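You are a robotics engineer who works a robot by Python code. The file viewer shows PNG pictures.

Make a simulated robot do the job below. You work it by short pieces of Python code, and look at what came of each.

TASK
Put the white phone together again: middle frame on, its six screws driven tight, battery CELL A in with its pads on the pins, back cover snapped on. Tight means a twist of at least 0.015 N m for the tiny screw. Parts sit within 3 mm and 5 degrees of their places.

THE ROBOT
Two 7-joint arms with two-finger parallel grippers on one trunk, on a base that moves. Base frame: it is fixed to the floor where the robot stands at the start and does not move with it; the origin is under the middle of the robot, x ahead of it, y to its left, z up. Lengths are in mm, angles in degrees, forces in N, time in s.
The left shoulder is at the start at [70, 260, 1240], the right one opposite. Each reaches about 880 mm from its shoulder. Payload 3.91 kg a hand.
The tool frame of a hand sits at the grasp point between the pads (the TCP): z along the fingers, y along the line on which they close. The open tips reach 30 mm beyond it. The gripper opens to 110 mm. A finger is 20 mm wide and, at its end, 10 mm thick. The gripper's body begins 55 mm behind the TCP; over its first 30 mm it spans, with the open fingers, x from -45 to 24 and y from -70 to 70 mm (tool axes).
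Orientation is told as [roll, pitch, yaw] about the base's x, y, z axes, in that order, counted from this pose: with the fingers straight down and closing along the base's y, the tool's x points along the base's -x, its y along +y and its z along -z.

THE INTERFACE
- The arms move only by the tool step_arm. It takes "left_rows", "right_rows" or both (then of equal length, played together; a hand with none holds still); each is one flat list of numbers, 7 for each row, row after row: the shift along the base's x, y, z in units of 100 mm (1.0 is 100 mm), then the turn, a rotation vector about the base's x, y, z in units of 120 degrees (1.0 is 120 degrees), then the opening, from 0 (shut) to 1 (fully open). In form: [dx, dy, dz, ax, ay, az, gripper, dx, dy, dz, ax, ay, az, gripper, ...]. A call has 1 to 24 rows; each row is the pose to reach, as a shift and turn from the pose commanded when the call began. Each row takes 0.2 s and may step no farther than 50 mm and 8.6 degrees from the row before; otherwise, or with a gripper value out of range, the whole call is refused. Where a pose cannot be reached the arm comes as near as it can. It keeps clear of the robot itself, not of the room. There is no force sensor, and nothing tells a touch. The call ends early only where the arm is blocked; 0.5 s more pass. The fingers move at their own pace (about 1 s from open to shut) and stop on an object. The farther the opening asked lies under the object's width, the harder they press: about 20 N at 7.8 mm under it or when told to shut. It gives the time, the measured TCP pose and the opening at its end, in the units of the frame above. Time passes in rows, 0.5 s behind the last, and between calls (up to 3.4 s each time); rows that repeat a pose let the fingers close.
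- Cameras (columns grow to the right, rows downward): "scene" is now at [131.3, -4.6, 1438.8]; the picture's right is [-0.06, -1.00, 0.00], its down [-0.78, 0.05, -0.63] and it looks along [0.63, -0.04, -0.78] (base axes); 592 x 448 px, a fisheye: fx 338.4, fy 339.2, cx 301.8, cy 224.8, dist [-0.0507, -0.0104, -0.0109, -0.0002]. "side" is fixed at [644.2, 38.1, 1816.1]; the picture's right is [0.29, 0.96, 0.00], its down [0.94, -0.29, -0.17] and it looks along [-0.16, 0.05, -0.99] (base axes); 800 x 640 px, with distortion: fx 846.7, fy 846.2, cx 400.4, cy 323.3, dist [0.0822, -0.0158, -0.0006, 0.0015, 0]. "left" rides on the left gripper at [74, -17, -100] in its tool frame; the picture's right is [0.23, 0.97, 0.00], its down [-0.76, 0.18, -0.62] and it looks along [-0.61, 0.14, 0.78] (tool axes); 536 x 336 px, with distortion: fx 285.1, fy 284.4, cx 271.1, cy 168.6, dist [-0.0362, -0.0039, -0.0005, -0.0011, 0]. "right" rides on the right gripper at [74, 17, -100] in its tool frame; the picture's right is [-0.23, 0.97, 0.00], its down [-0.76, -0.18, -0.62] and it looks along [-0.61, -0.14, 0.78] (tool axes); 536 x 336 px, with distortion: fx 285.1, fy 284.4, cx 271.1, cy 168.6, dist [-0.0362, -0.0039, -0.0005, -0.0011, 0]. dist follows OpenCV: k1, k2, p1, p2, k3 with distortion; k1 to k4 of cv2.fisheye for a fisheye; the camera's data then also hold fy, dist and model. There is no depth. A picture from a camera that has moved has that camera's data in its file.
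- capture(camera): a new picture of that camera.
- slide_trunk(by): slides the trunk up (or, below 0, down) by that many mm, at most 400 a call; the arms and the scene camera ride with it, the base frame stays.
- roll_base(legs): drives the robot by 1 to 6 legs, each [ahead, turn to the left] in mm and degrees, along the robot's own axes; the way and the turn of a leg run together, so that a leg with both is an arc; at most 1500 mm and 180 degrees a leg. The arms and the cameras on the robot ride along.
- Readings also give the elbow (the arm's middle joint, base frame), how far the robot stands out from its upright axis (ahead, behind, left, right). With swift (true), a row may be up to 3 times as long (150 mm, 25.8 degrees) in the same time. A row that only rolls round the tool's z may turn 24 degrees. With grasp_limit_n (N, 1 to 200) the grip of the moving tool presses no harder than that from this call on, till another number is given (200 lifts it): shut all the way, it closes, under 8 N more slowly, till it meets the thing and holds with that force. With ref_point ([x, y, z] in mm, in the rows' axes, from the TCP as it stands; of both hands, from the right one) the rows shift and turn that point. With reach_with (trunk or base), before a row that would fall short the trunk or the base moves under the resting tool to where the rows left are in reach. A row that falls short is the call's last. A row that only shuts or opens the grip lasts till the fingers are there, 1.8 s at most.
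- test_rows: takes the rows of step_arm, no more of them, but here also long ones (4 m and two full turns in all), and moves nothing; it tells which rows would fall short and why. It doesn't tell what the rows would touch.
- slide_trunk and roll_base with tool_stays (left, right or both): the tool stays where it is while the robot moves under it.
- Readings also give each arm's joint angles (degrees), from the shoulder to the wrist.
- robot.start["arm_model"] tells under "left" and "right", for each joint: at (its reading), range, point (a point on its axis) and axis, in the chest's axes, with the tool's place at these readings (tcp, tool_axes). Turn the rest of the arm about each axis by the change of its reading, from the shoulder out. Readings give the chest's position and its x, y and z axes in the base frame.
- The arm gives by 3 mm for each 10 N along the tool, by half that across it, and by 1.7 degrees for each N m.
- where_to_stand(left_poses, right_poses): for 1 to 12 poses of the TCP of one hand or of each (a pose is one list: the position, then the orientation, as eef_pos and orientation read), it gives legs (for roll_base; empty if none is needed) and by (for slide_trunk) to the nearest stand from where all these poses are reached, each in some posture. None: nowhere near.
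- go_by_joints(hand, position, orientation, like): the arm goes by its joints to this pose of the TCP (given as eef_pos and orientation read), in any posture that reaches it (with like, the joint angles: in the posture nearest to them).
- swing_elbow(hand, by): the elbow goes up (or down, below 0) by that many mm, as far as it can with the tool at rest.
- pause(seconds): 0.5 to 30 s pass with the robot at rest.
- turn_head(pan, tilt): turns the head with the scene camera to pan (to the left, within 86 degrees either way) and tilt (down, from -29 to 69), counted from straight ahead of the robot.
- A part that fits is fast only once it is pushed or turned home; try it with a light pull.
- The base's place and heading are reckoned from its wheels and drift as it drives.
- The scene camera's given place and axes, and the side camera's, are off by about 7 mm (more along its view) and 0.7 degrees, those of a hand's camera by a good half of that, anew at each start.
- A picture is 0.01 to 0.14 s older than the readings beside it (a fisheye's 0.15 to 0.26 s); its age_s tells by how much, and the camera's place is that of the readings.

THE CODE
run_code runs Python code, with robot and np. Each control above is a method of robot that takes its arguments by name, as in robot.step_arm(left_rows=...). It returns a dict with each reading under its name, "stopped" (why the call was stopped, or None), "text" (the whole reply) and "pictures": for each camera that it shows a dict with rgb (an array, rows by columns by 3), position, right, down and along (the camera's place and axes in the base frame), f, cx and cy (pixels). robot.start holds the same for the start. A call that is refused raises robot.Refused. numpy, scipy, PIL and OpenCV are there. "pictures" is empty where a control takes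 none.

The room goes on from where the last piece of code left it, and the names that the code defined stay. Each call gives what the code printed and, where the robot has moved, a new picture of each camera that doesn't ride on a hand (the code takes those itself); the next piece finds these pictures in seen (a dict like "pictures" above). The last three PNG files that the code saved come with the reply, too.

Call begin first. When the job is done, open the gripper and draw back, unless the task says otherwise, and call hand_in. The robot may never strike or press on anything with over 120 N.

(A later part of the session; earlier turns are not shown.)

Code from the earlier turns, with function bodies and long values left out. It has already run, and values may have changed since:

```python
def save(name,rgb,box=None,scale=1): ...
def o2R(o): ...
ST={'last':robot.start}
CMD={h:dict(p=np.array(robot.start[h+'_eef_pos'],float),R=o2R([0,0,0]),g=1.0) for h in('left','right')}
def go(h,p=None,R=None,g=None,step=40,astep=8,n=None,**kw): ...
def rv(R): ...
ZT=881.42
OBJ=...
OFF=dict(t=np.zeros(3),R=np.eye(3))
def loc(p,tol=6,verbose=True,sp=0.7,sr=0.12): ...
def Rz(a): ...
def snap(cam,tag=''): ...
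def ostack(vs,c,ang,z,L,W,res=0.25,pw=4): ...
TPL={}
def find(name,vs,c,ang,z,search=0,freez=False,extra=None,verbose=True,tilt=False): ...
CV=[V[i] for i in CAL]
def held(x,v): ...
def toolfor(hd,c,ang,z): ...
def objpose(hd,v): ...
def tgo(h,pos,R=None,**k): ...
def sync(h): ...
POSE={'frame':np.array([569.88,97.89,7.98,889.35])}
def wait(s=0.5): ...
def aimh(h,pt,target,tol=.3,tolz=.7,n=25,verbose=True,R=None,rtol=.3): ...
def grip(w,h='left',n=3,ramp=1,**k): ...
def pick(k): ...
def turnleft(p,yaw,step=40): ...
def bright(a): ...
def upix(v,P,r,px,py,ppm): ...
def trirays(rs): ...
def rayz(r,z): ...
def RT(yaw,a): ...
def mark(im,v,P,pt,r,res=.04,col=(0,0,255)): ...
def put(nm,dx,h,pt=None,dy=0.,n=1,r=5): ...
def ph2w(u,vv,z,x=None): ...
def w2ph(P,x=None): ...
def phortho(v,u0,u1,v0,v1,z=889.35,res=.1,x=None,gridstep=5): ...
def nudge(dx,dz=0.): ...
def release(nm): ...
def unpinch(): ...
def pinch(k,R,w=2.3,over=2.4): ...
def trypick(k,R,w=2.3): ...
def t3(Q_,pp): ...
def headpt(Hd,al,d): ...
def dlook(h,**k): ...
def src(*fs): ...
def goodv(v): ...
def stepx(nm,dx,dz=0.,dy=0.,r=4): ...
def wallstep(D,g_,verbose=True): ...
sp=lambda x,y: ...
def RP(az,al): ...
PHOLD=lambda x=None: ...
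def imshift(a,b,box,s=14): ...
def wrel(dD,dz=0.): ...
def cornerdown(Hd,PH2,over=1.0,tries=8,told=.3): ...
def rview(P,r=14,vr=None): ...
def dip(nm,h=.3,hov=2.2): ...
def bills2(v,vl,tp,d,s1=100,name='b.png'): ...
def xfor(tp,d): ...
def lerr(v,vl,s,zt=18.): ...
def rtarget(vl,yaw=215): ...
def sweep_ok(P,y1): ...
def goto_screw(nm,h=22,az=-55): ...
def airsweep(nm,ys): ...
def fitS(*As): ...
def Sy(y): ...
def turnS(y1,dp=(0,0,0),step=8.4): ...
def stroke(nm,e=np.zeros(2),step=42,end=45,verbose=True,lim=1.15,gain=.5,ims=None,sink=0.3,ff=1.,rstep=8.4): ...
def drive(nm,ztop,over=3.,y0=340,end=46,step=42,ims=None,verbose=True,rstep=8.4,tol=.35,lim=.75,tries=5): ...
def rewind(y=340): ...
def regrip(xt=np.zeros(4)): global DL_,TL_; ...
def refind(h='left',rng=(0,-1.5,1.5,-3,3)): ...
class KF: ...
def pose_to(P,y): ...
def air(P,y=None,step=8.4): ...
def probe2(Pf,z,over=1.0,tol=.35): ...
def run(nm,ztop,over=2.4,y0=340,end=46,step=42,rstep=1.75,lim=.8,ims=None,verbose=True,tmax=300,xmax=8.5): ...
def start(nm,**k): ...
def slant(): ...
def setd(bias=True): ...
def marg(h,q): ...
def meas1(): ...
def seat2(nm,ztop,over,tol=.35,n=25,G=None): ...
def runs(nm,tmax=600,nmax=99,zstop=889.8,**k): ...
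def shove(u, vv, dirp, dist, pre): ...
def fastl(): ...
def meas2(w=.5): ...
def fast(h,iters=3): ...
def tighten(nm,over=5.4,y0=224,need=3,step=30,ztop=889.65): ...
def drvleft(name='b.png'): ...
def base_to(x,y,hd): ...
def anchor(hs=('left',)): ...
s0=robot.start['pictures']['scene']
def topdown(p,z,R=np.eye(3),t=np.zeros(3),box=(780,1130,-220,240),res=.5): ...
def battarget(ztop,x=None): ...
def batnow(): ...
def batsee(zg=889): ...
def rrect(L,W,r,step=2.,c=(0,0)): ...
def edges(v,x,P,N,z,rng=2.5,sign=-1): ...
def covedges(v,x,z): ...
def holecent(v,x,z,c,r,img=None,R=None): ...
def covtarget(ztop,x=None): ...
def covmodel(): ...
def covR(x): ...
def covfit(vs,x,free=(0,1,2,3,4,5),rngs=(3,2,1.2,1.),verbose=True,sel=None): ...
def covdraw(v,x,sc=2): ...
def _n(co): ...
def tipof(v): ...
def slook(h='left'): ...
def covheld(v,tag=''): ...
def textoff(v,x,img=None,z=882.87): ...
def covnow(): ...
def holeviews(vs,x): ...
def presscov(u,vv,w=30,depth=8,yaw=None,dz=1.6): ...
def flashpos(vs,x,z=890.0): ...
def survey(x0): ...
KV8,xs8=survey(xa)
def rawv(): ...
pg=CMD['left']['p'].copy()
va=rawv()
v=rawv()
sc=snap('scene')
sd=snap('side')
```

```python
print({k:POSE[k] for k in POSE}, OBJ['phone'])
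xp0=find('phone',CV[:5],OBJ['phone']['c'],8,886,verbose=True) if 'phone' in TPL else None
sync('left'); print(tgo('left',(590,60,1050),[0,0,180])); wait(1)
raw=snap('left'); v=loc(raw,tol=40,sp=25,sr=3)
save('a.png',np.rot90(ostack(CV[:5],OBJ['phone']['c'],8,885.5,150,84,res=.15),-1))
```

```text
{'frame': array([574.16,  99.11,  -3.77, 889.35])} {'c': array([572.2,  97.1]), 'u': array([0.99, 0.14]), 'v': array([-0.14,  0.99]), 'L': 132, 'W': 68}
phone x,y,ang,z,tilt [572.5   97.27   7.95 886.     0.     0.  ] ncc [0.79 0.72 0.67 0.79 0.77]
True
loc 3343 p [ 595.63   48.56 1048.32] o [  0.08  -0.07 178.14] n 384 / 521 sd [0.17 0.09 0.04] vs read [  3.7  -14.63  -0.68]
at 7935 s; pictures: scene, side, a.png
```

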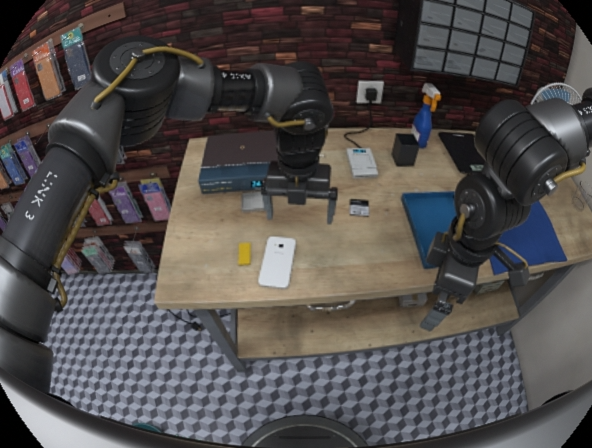

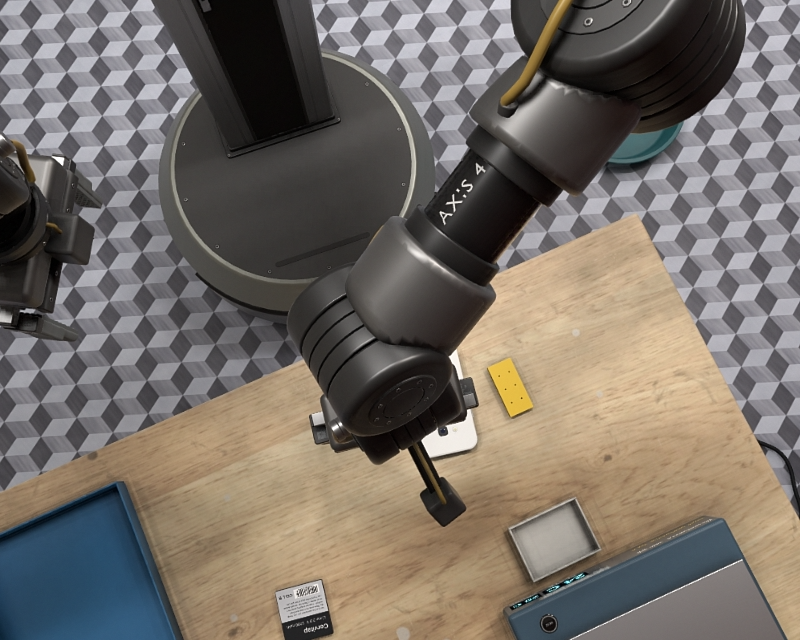

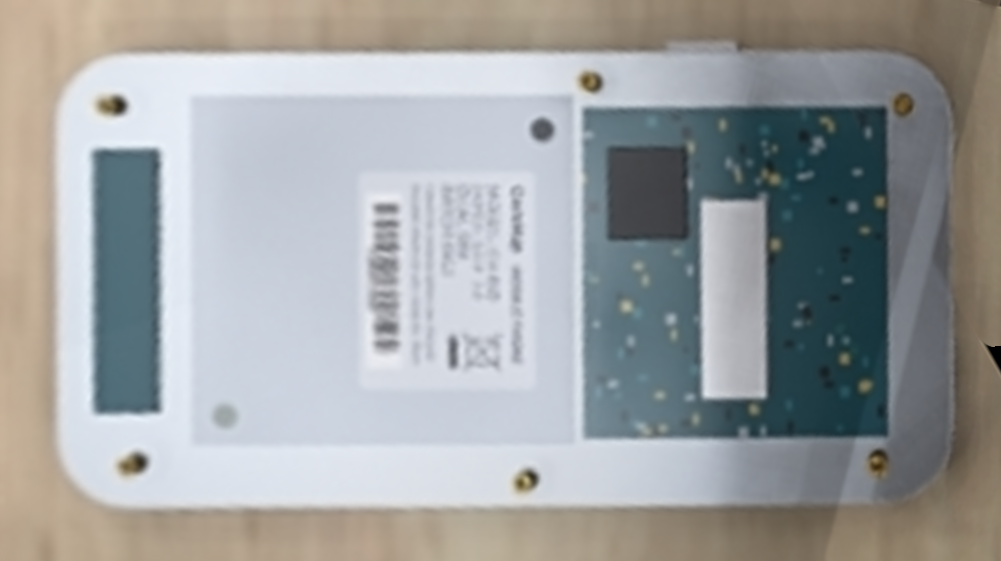

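```python
anchor(('left',)); sync('left')
Rp=o2R([0,0,180+xs8[2]]); c=np.array(xs8[:2])+(Rz(xs8[2])@[-5,0,0])[:2]
print(tgo('left',np.r_[c,935],Rp,g=80/110)); wait(.8); v=dlook('left'); xa=covfit([v],xs8,free=(0,1,2)); print(flashpos([v],xa))
v,t=aimh('left',[0,.35,28.95],[c[0],c[1],895],R=Rp,tol=1,tolz=1.5,n=5,rtol=.4)
v,t=aimh('left',[0,.35,28.95],[c[0],c[1],884.3],R=Rp,tol=.7,tolz=.8,n=6,rtol=.4)
print(grip(72,'left',n=2,grasp_limit_n=5),grip(60,'left',n=7,grasp_limit_n=5)); wait(.5); v=dlook('left'); xa=covfit([v],xa,free=(0,1,2)); hp_=held(xa,v)
for i in range(3):
    pT,RT_=toolfor(hp_,(572.9,97.3),7.95,xa[3]); e=pT-v['p']; e[2]=0; er=rv(RT_@v['R'].T)[2]
    if np.linalg.norm(e)<.8 and abs(er)<.4: break
    go('left',CMD['left']['p']+e,Rz(er)@CMD['left']['R'],step=1,astep=1.2); wait(.6); v=dlook('left'); c_,e_=objpose(hp_,v); xa=covfit([v],[c_[0],c_[1],e_[2],*xa[3:]],free=(0,1,2)); hp_=held(xa,v); print(tipof(v),flashpos([v],xa))
print(grip(80,'left',n=3,grasp_limit_n=200)); go('left',CMD['left']['p']+[0,0,22],step=5)
POSE['frame']=np.r_[xa[:3],889.35]; KV9,xs9=survey(xa)
save('a.png',np.rot90(ostack(KV9,xs9[:2],xs9[2],890.8,150,84,res=.12),-1)); save('b.png',KV9[4]['rgb'],None,2)
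```

```text
loc 3344 p [ 595.51   48.6  1048.32] o [  0.09  -0.03 178.14] n 361 / 477 sd [0.18 0.1  0.05] vs read [  3.58 -14.58  -0.68]
OFF 0.8980007849170564 [7.8  0.19 0.17]
True
cover [574.35  99.08  -3.86 890.88   0.25   0.06] n 88 inl 85
[[-0.25  0.47]]
aim left 2 [569.42  99.5  893.88] err [-0.04 -0.08  1.12] [ 0.06 -0.07 -0.31]
aim left 1 [569.86  99.34 884.17] err [-0.49  0.08  0.13] [ 0.06 -0.07 -0.32]
74.0 68.8
cover [574.19  99.36  -3.93 890.88   0.25   0.06] n 60 inl 52
cover [572.28  96.21   7.84 890.88   0.25   0.06] n 61 inl 49
[568.61  96.17 884.46] [[-0.13  0.5 ]]
cover [573.41  97.05   7.89 890.88   0.25   0.06] n 61 inl 44
[569.82  97.18 884.88] [[-0.1   0.58]]
79.9
cover [573.6   97.29   7.89 890.86   0.34   0.04] n 457 inl 356
flash in hole [-0.2  0.4] [-0.2   0.39 -0.27  0.55 -0.13  0.29 -0.2   0.36]
at 7965 s; pictures: scene, side, a.png, b.png
```

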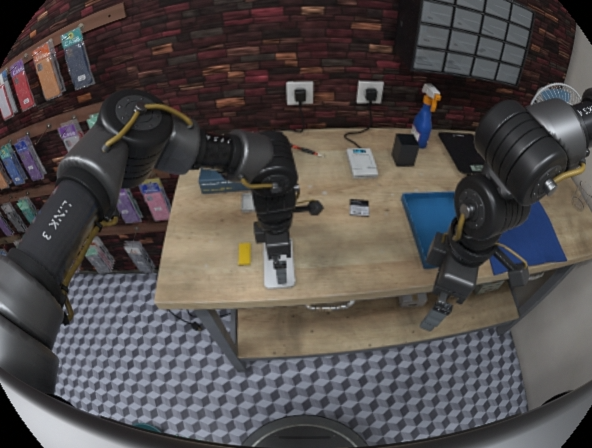

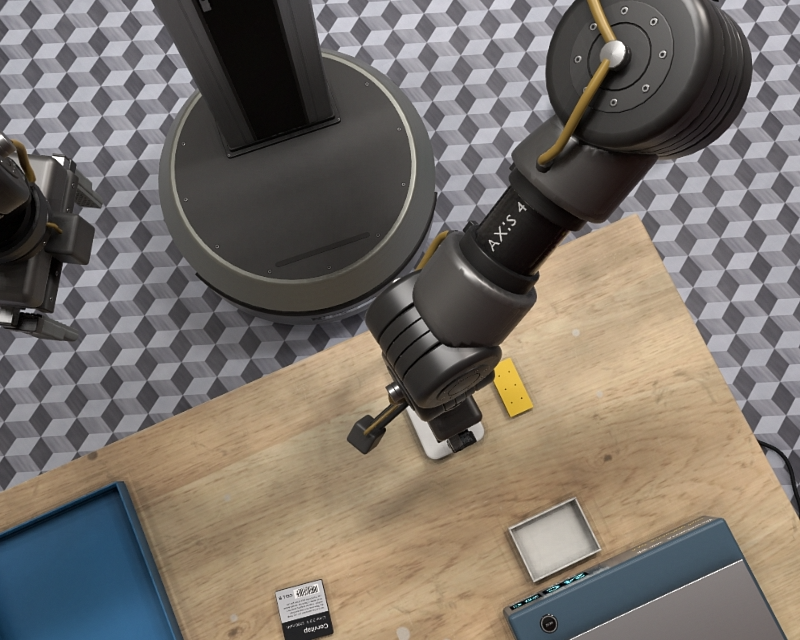

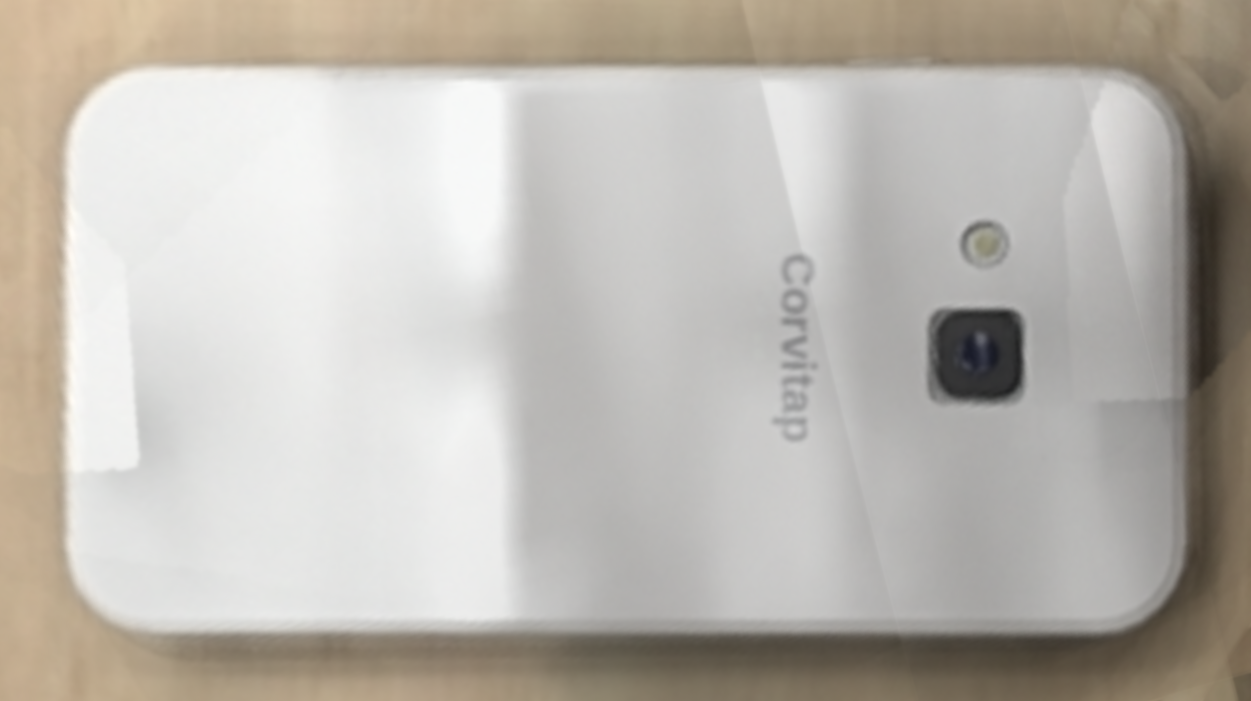

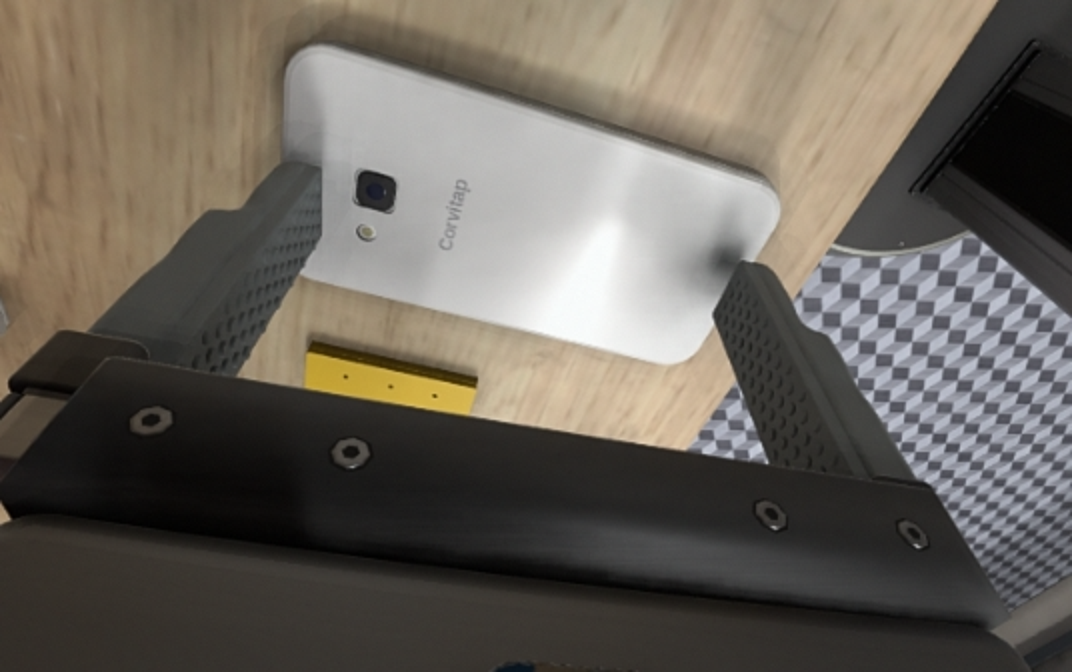

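```python
print(tgo('left',(565,110,1010),[0,0,140]),tgo('left',(470,260,1100),[0,0,188],g=1)); wait(3)
print(ST['last']['left_eef_pos'],ST['last']['left_width'],ST['last']['right_eef_pos'],ST['last']['right_width'])
sd=snap('side'); save('c.png',np.hstack([robot.start['pictures']['side']['rgb'],sd['rgb']]))
```

```text
True True
[463.7, 249.6, 1098.5] 110.0 [384.8, -190.8, 1114.1] 109.9
at 7971 s; pictures: scene, side, c.png
```

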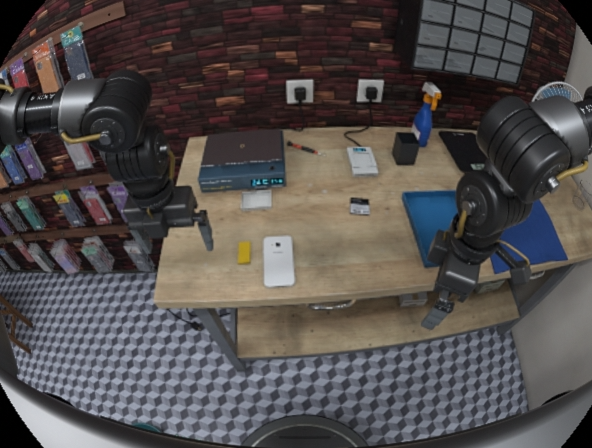

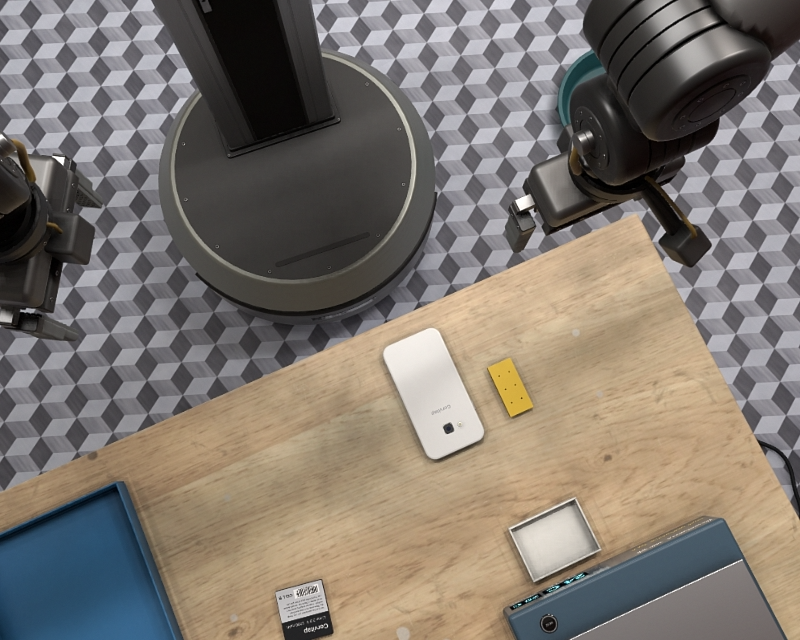

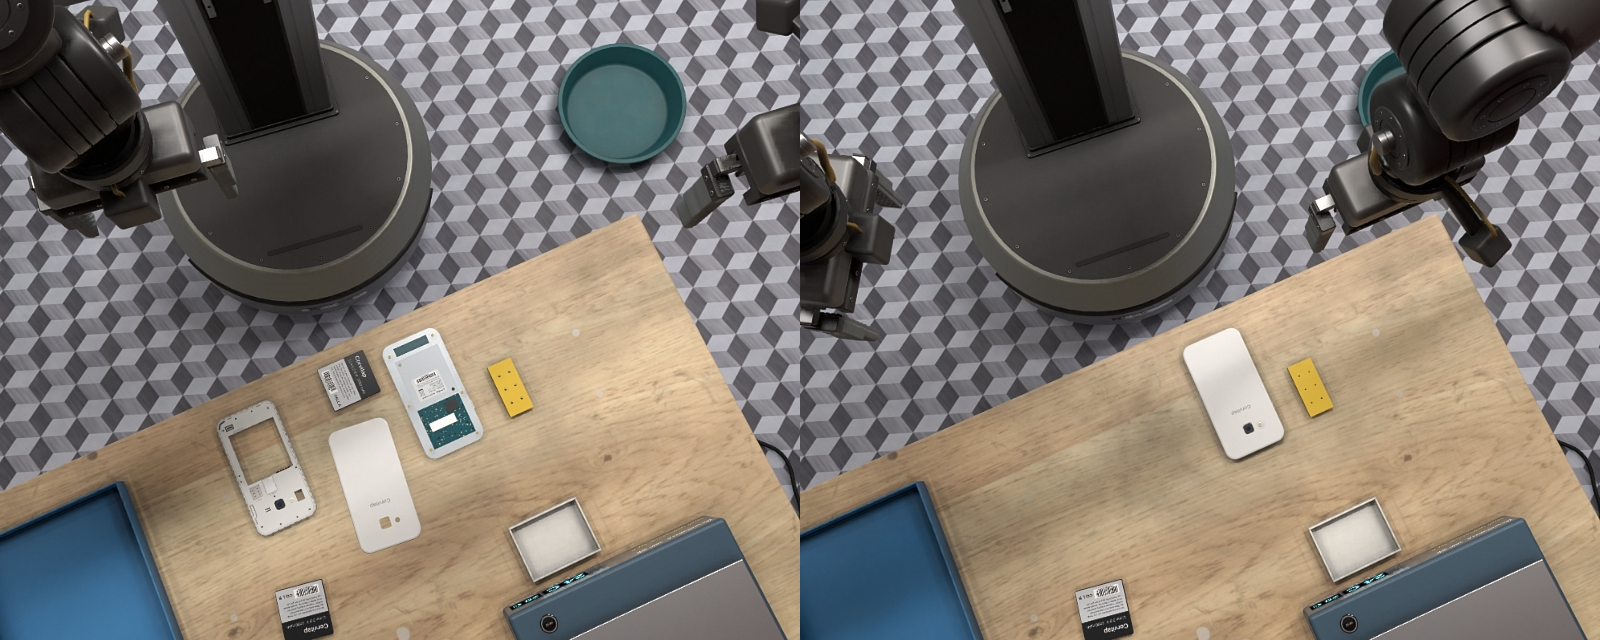

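Request:
hand_in()

```text
Handed in.
```

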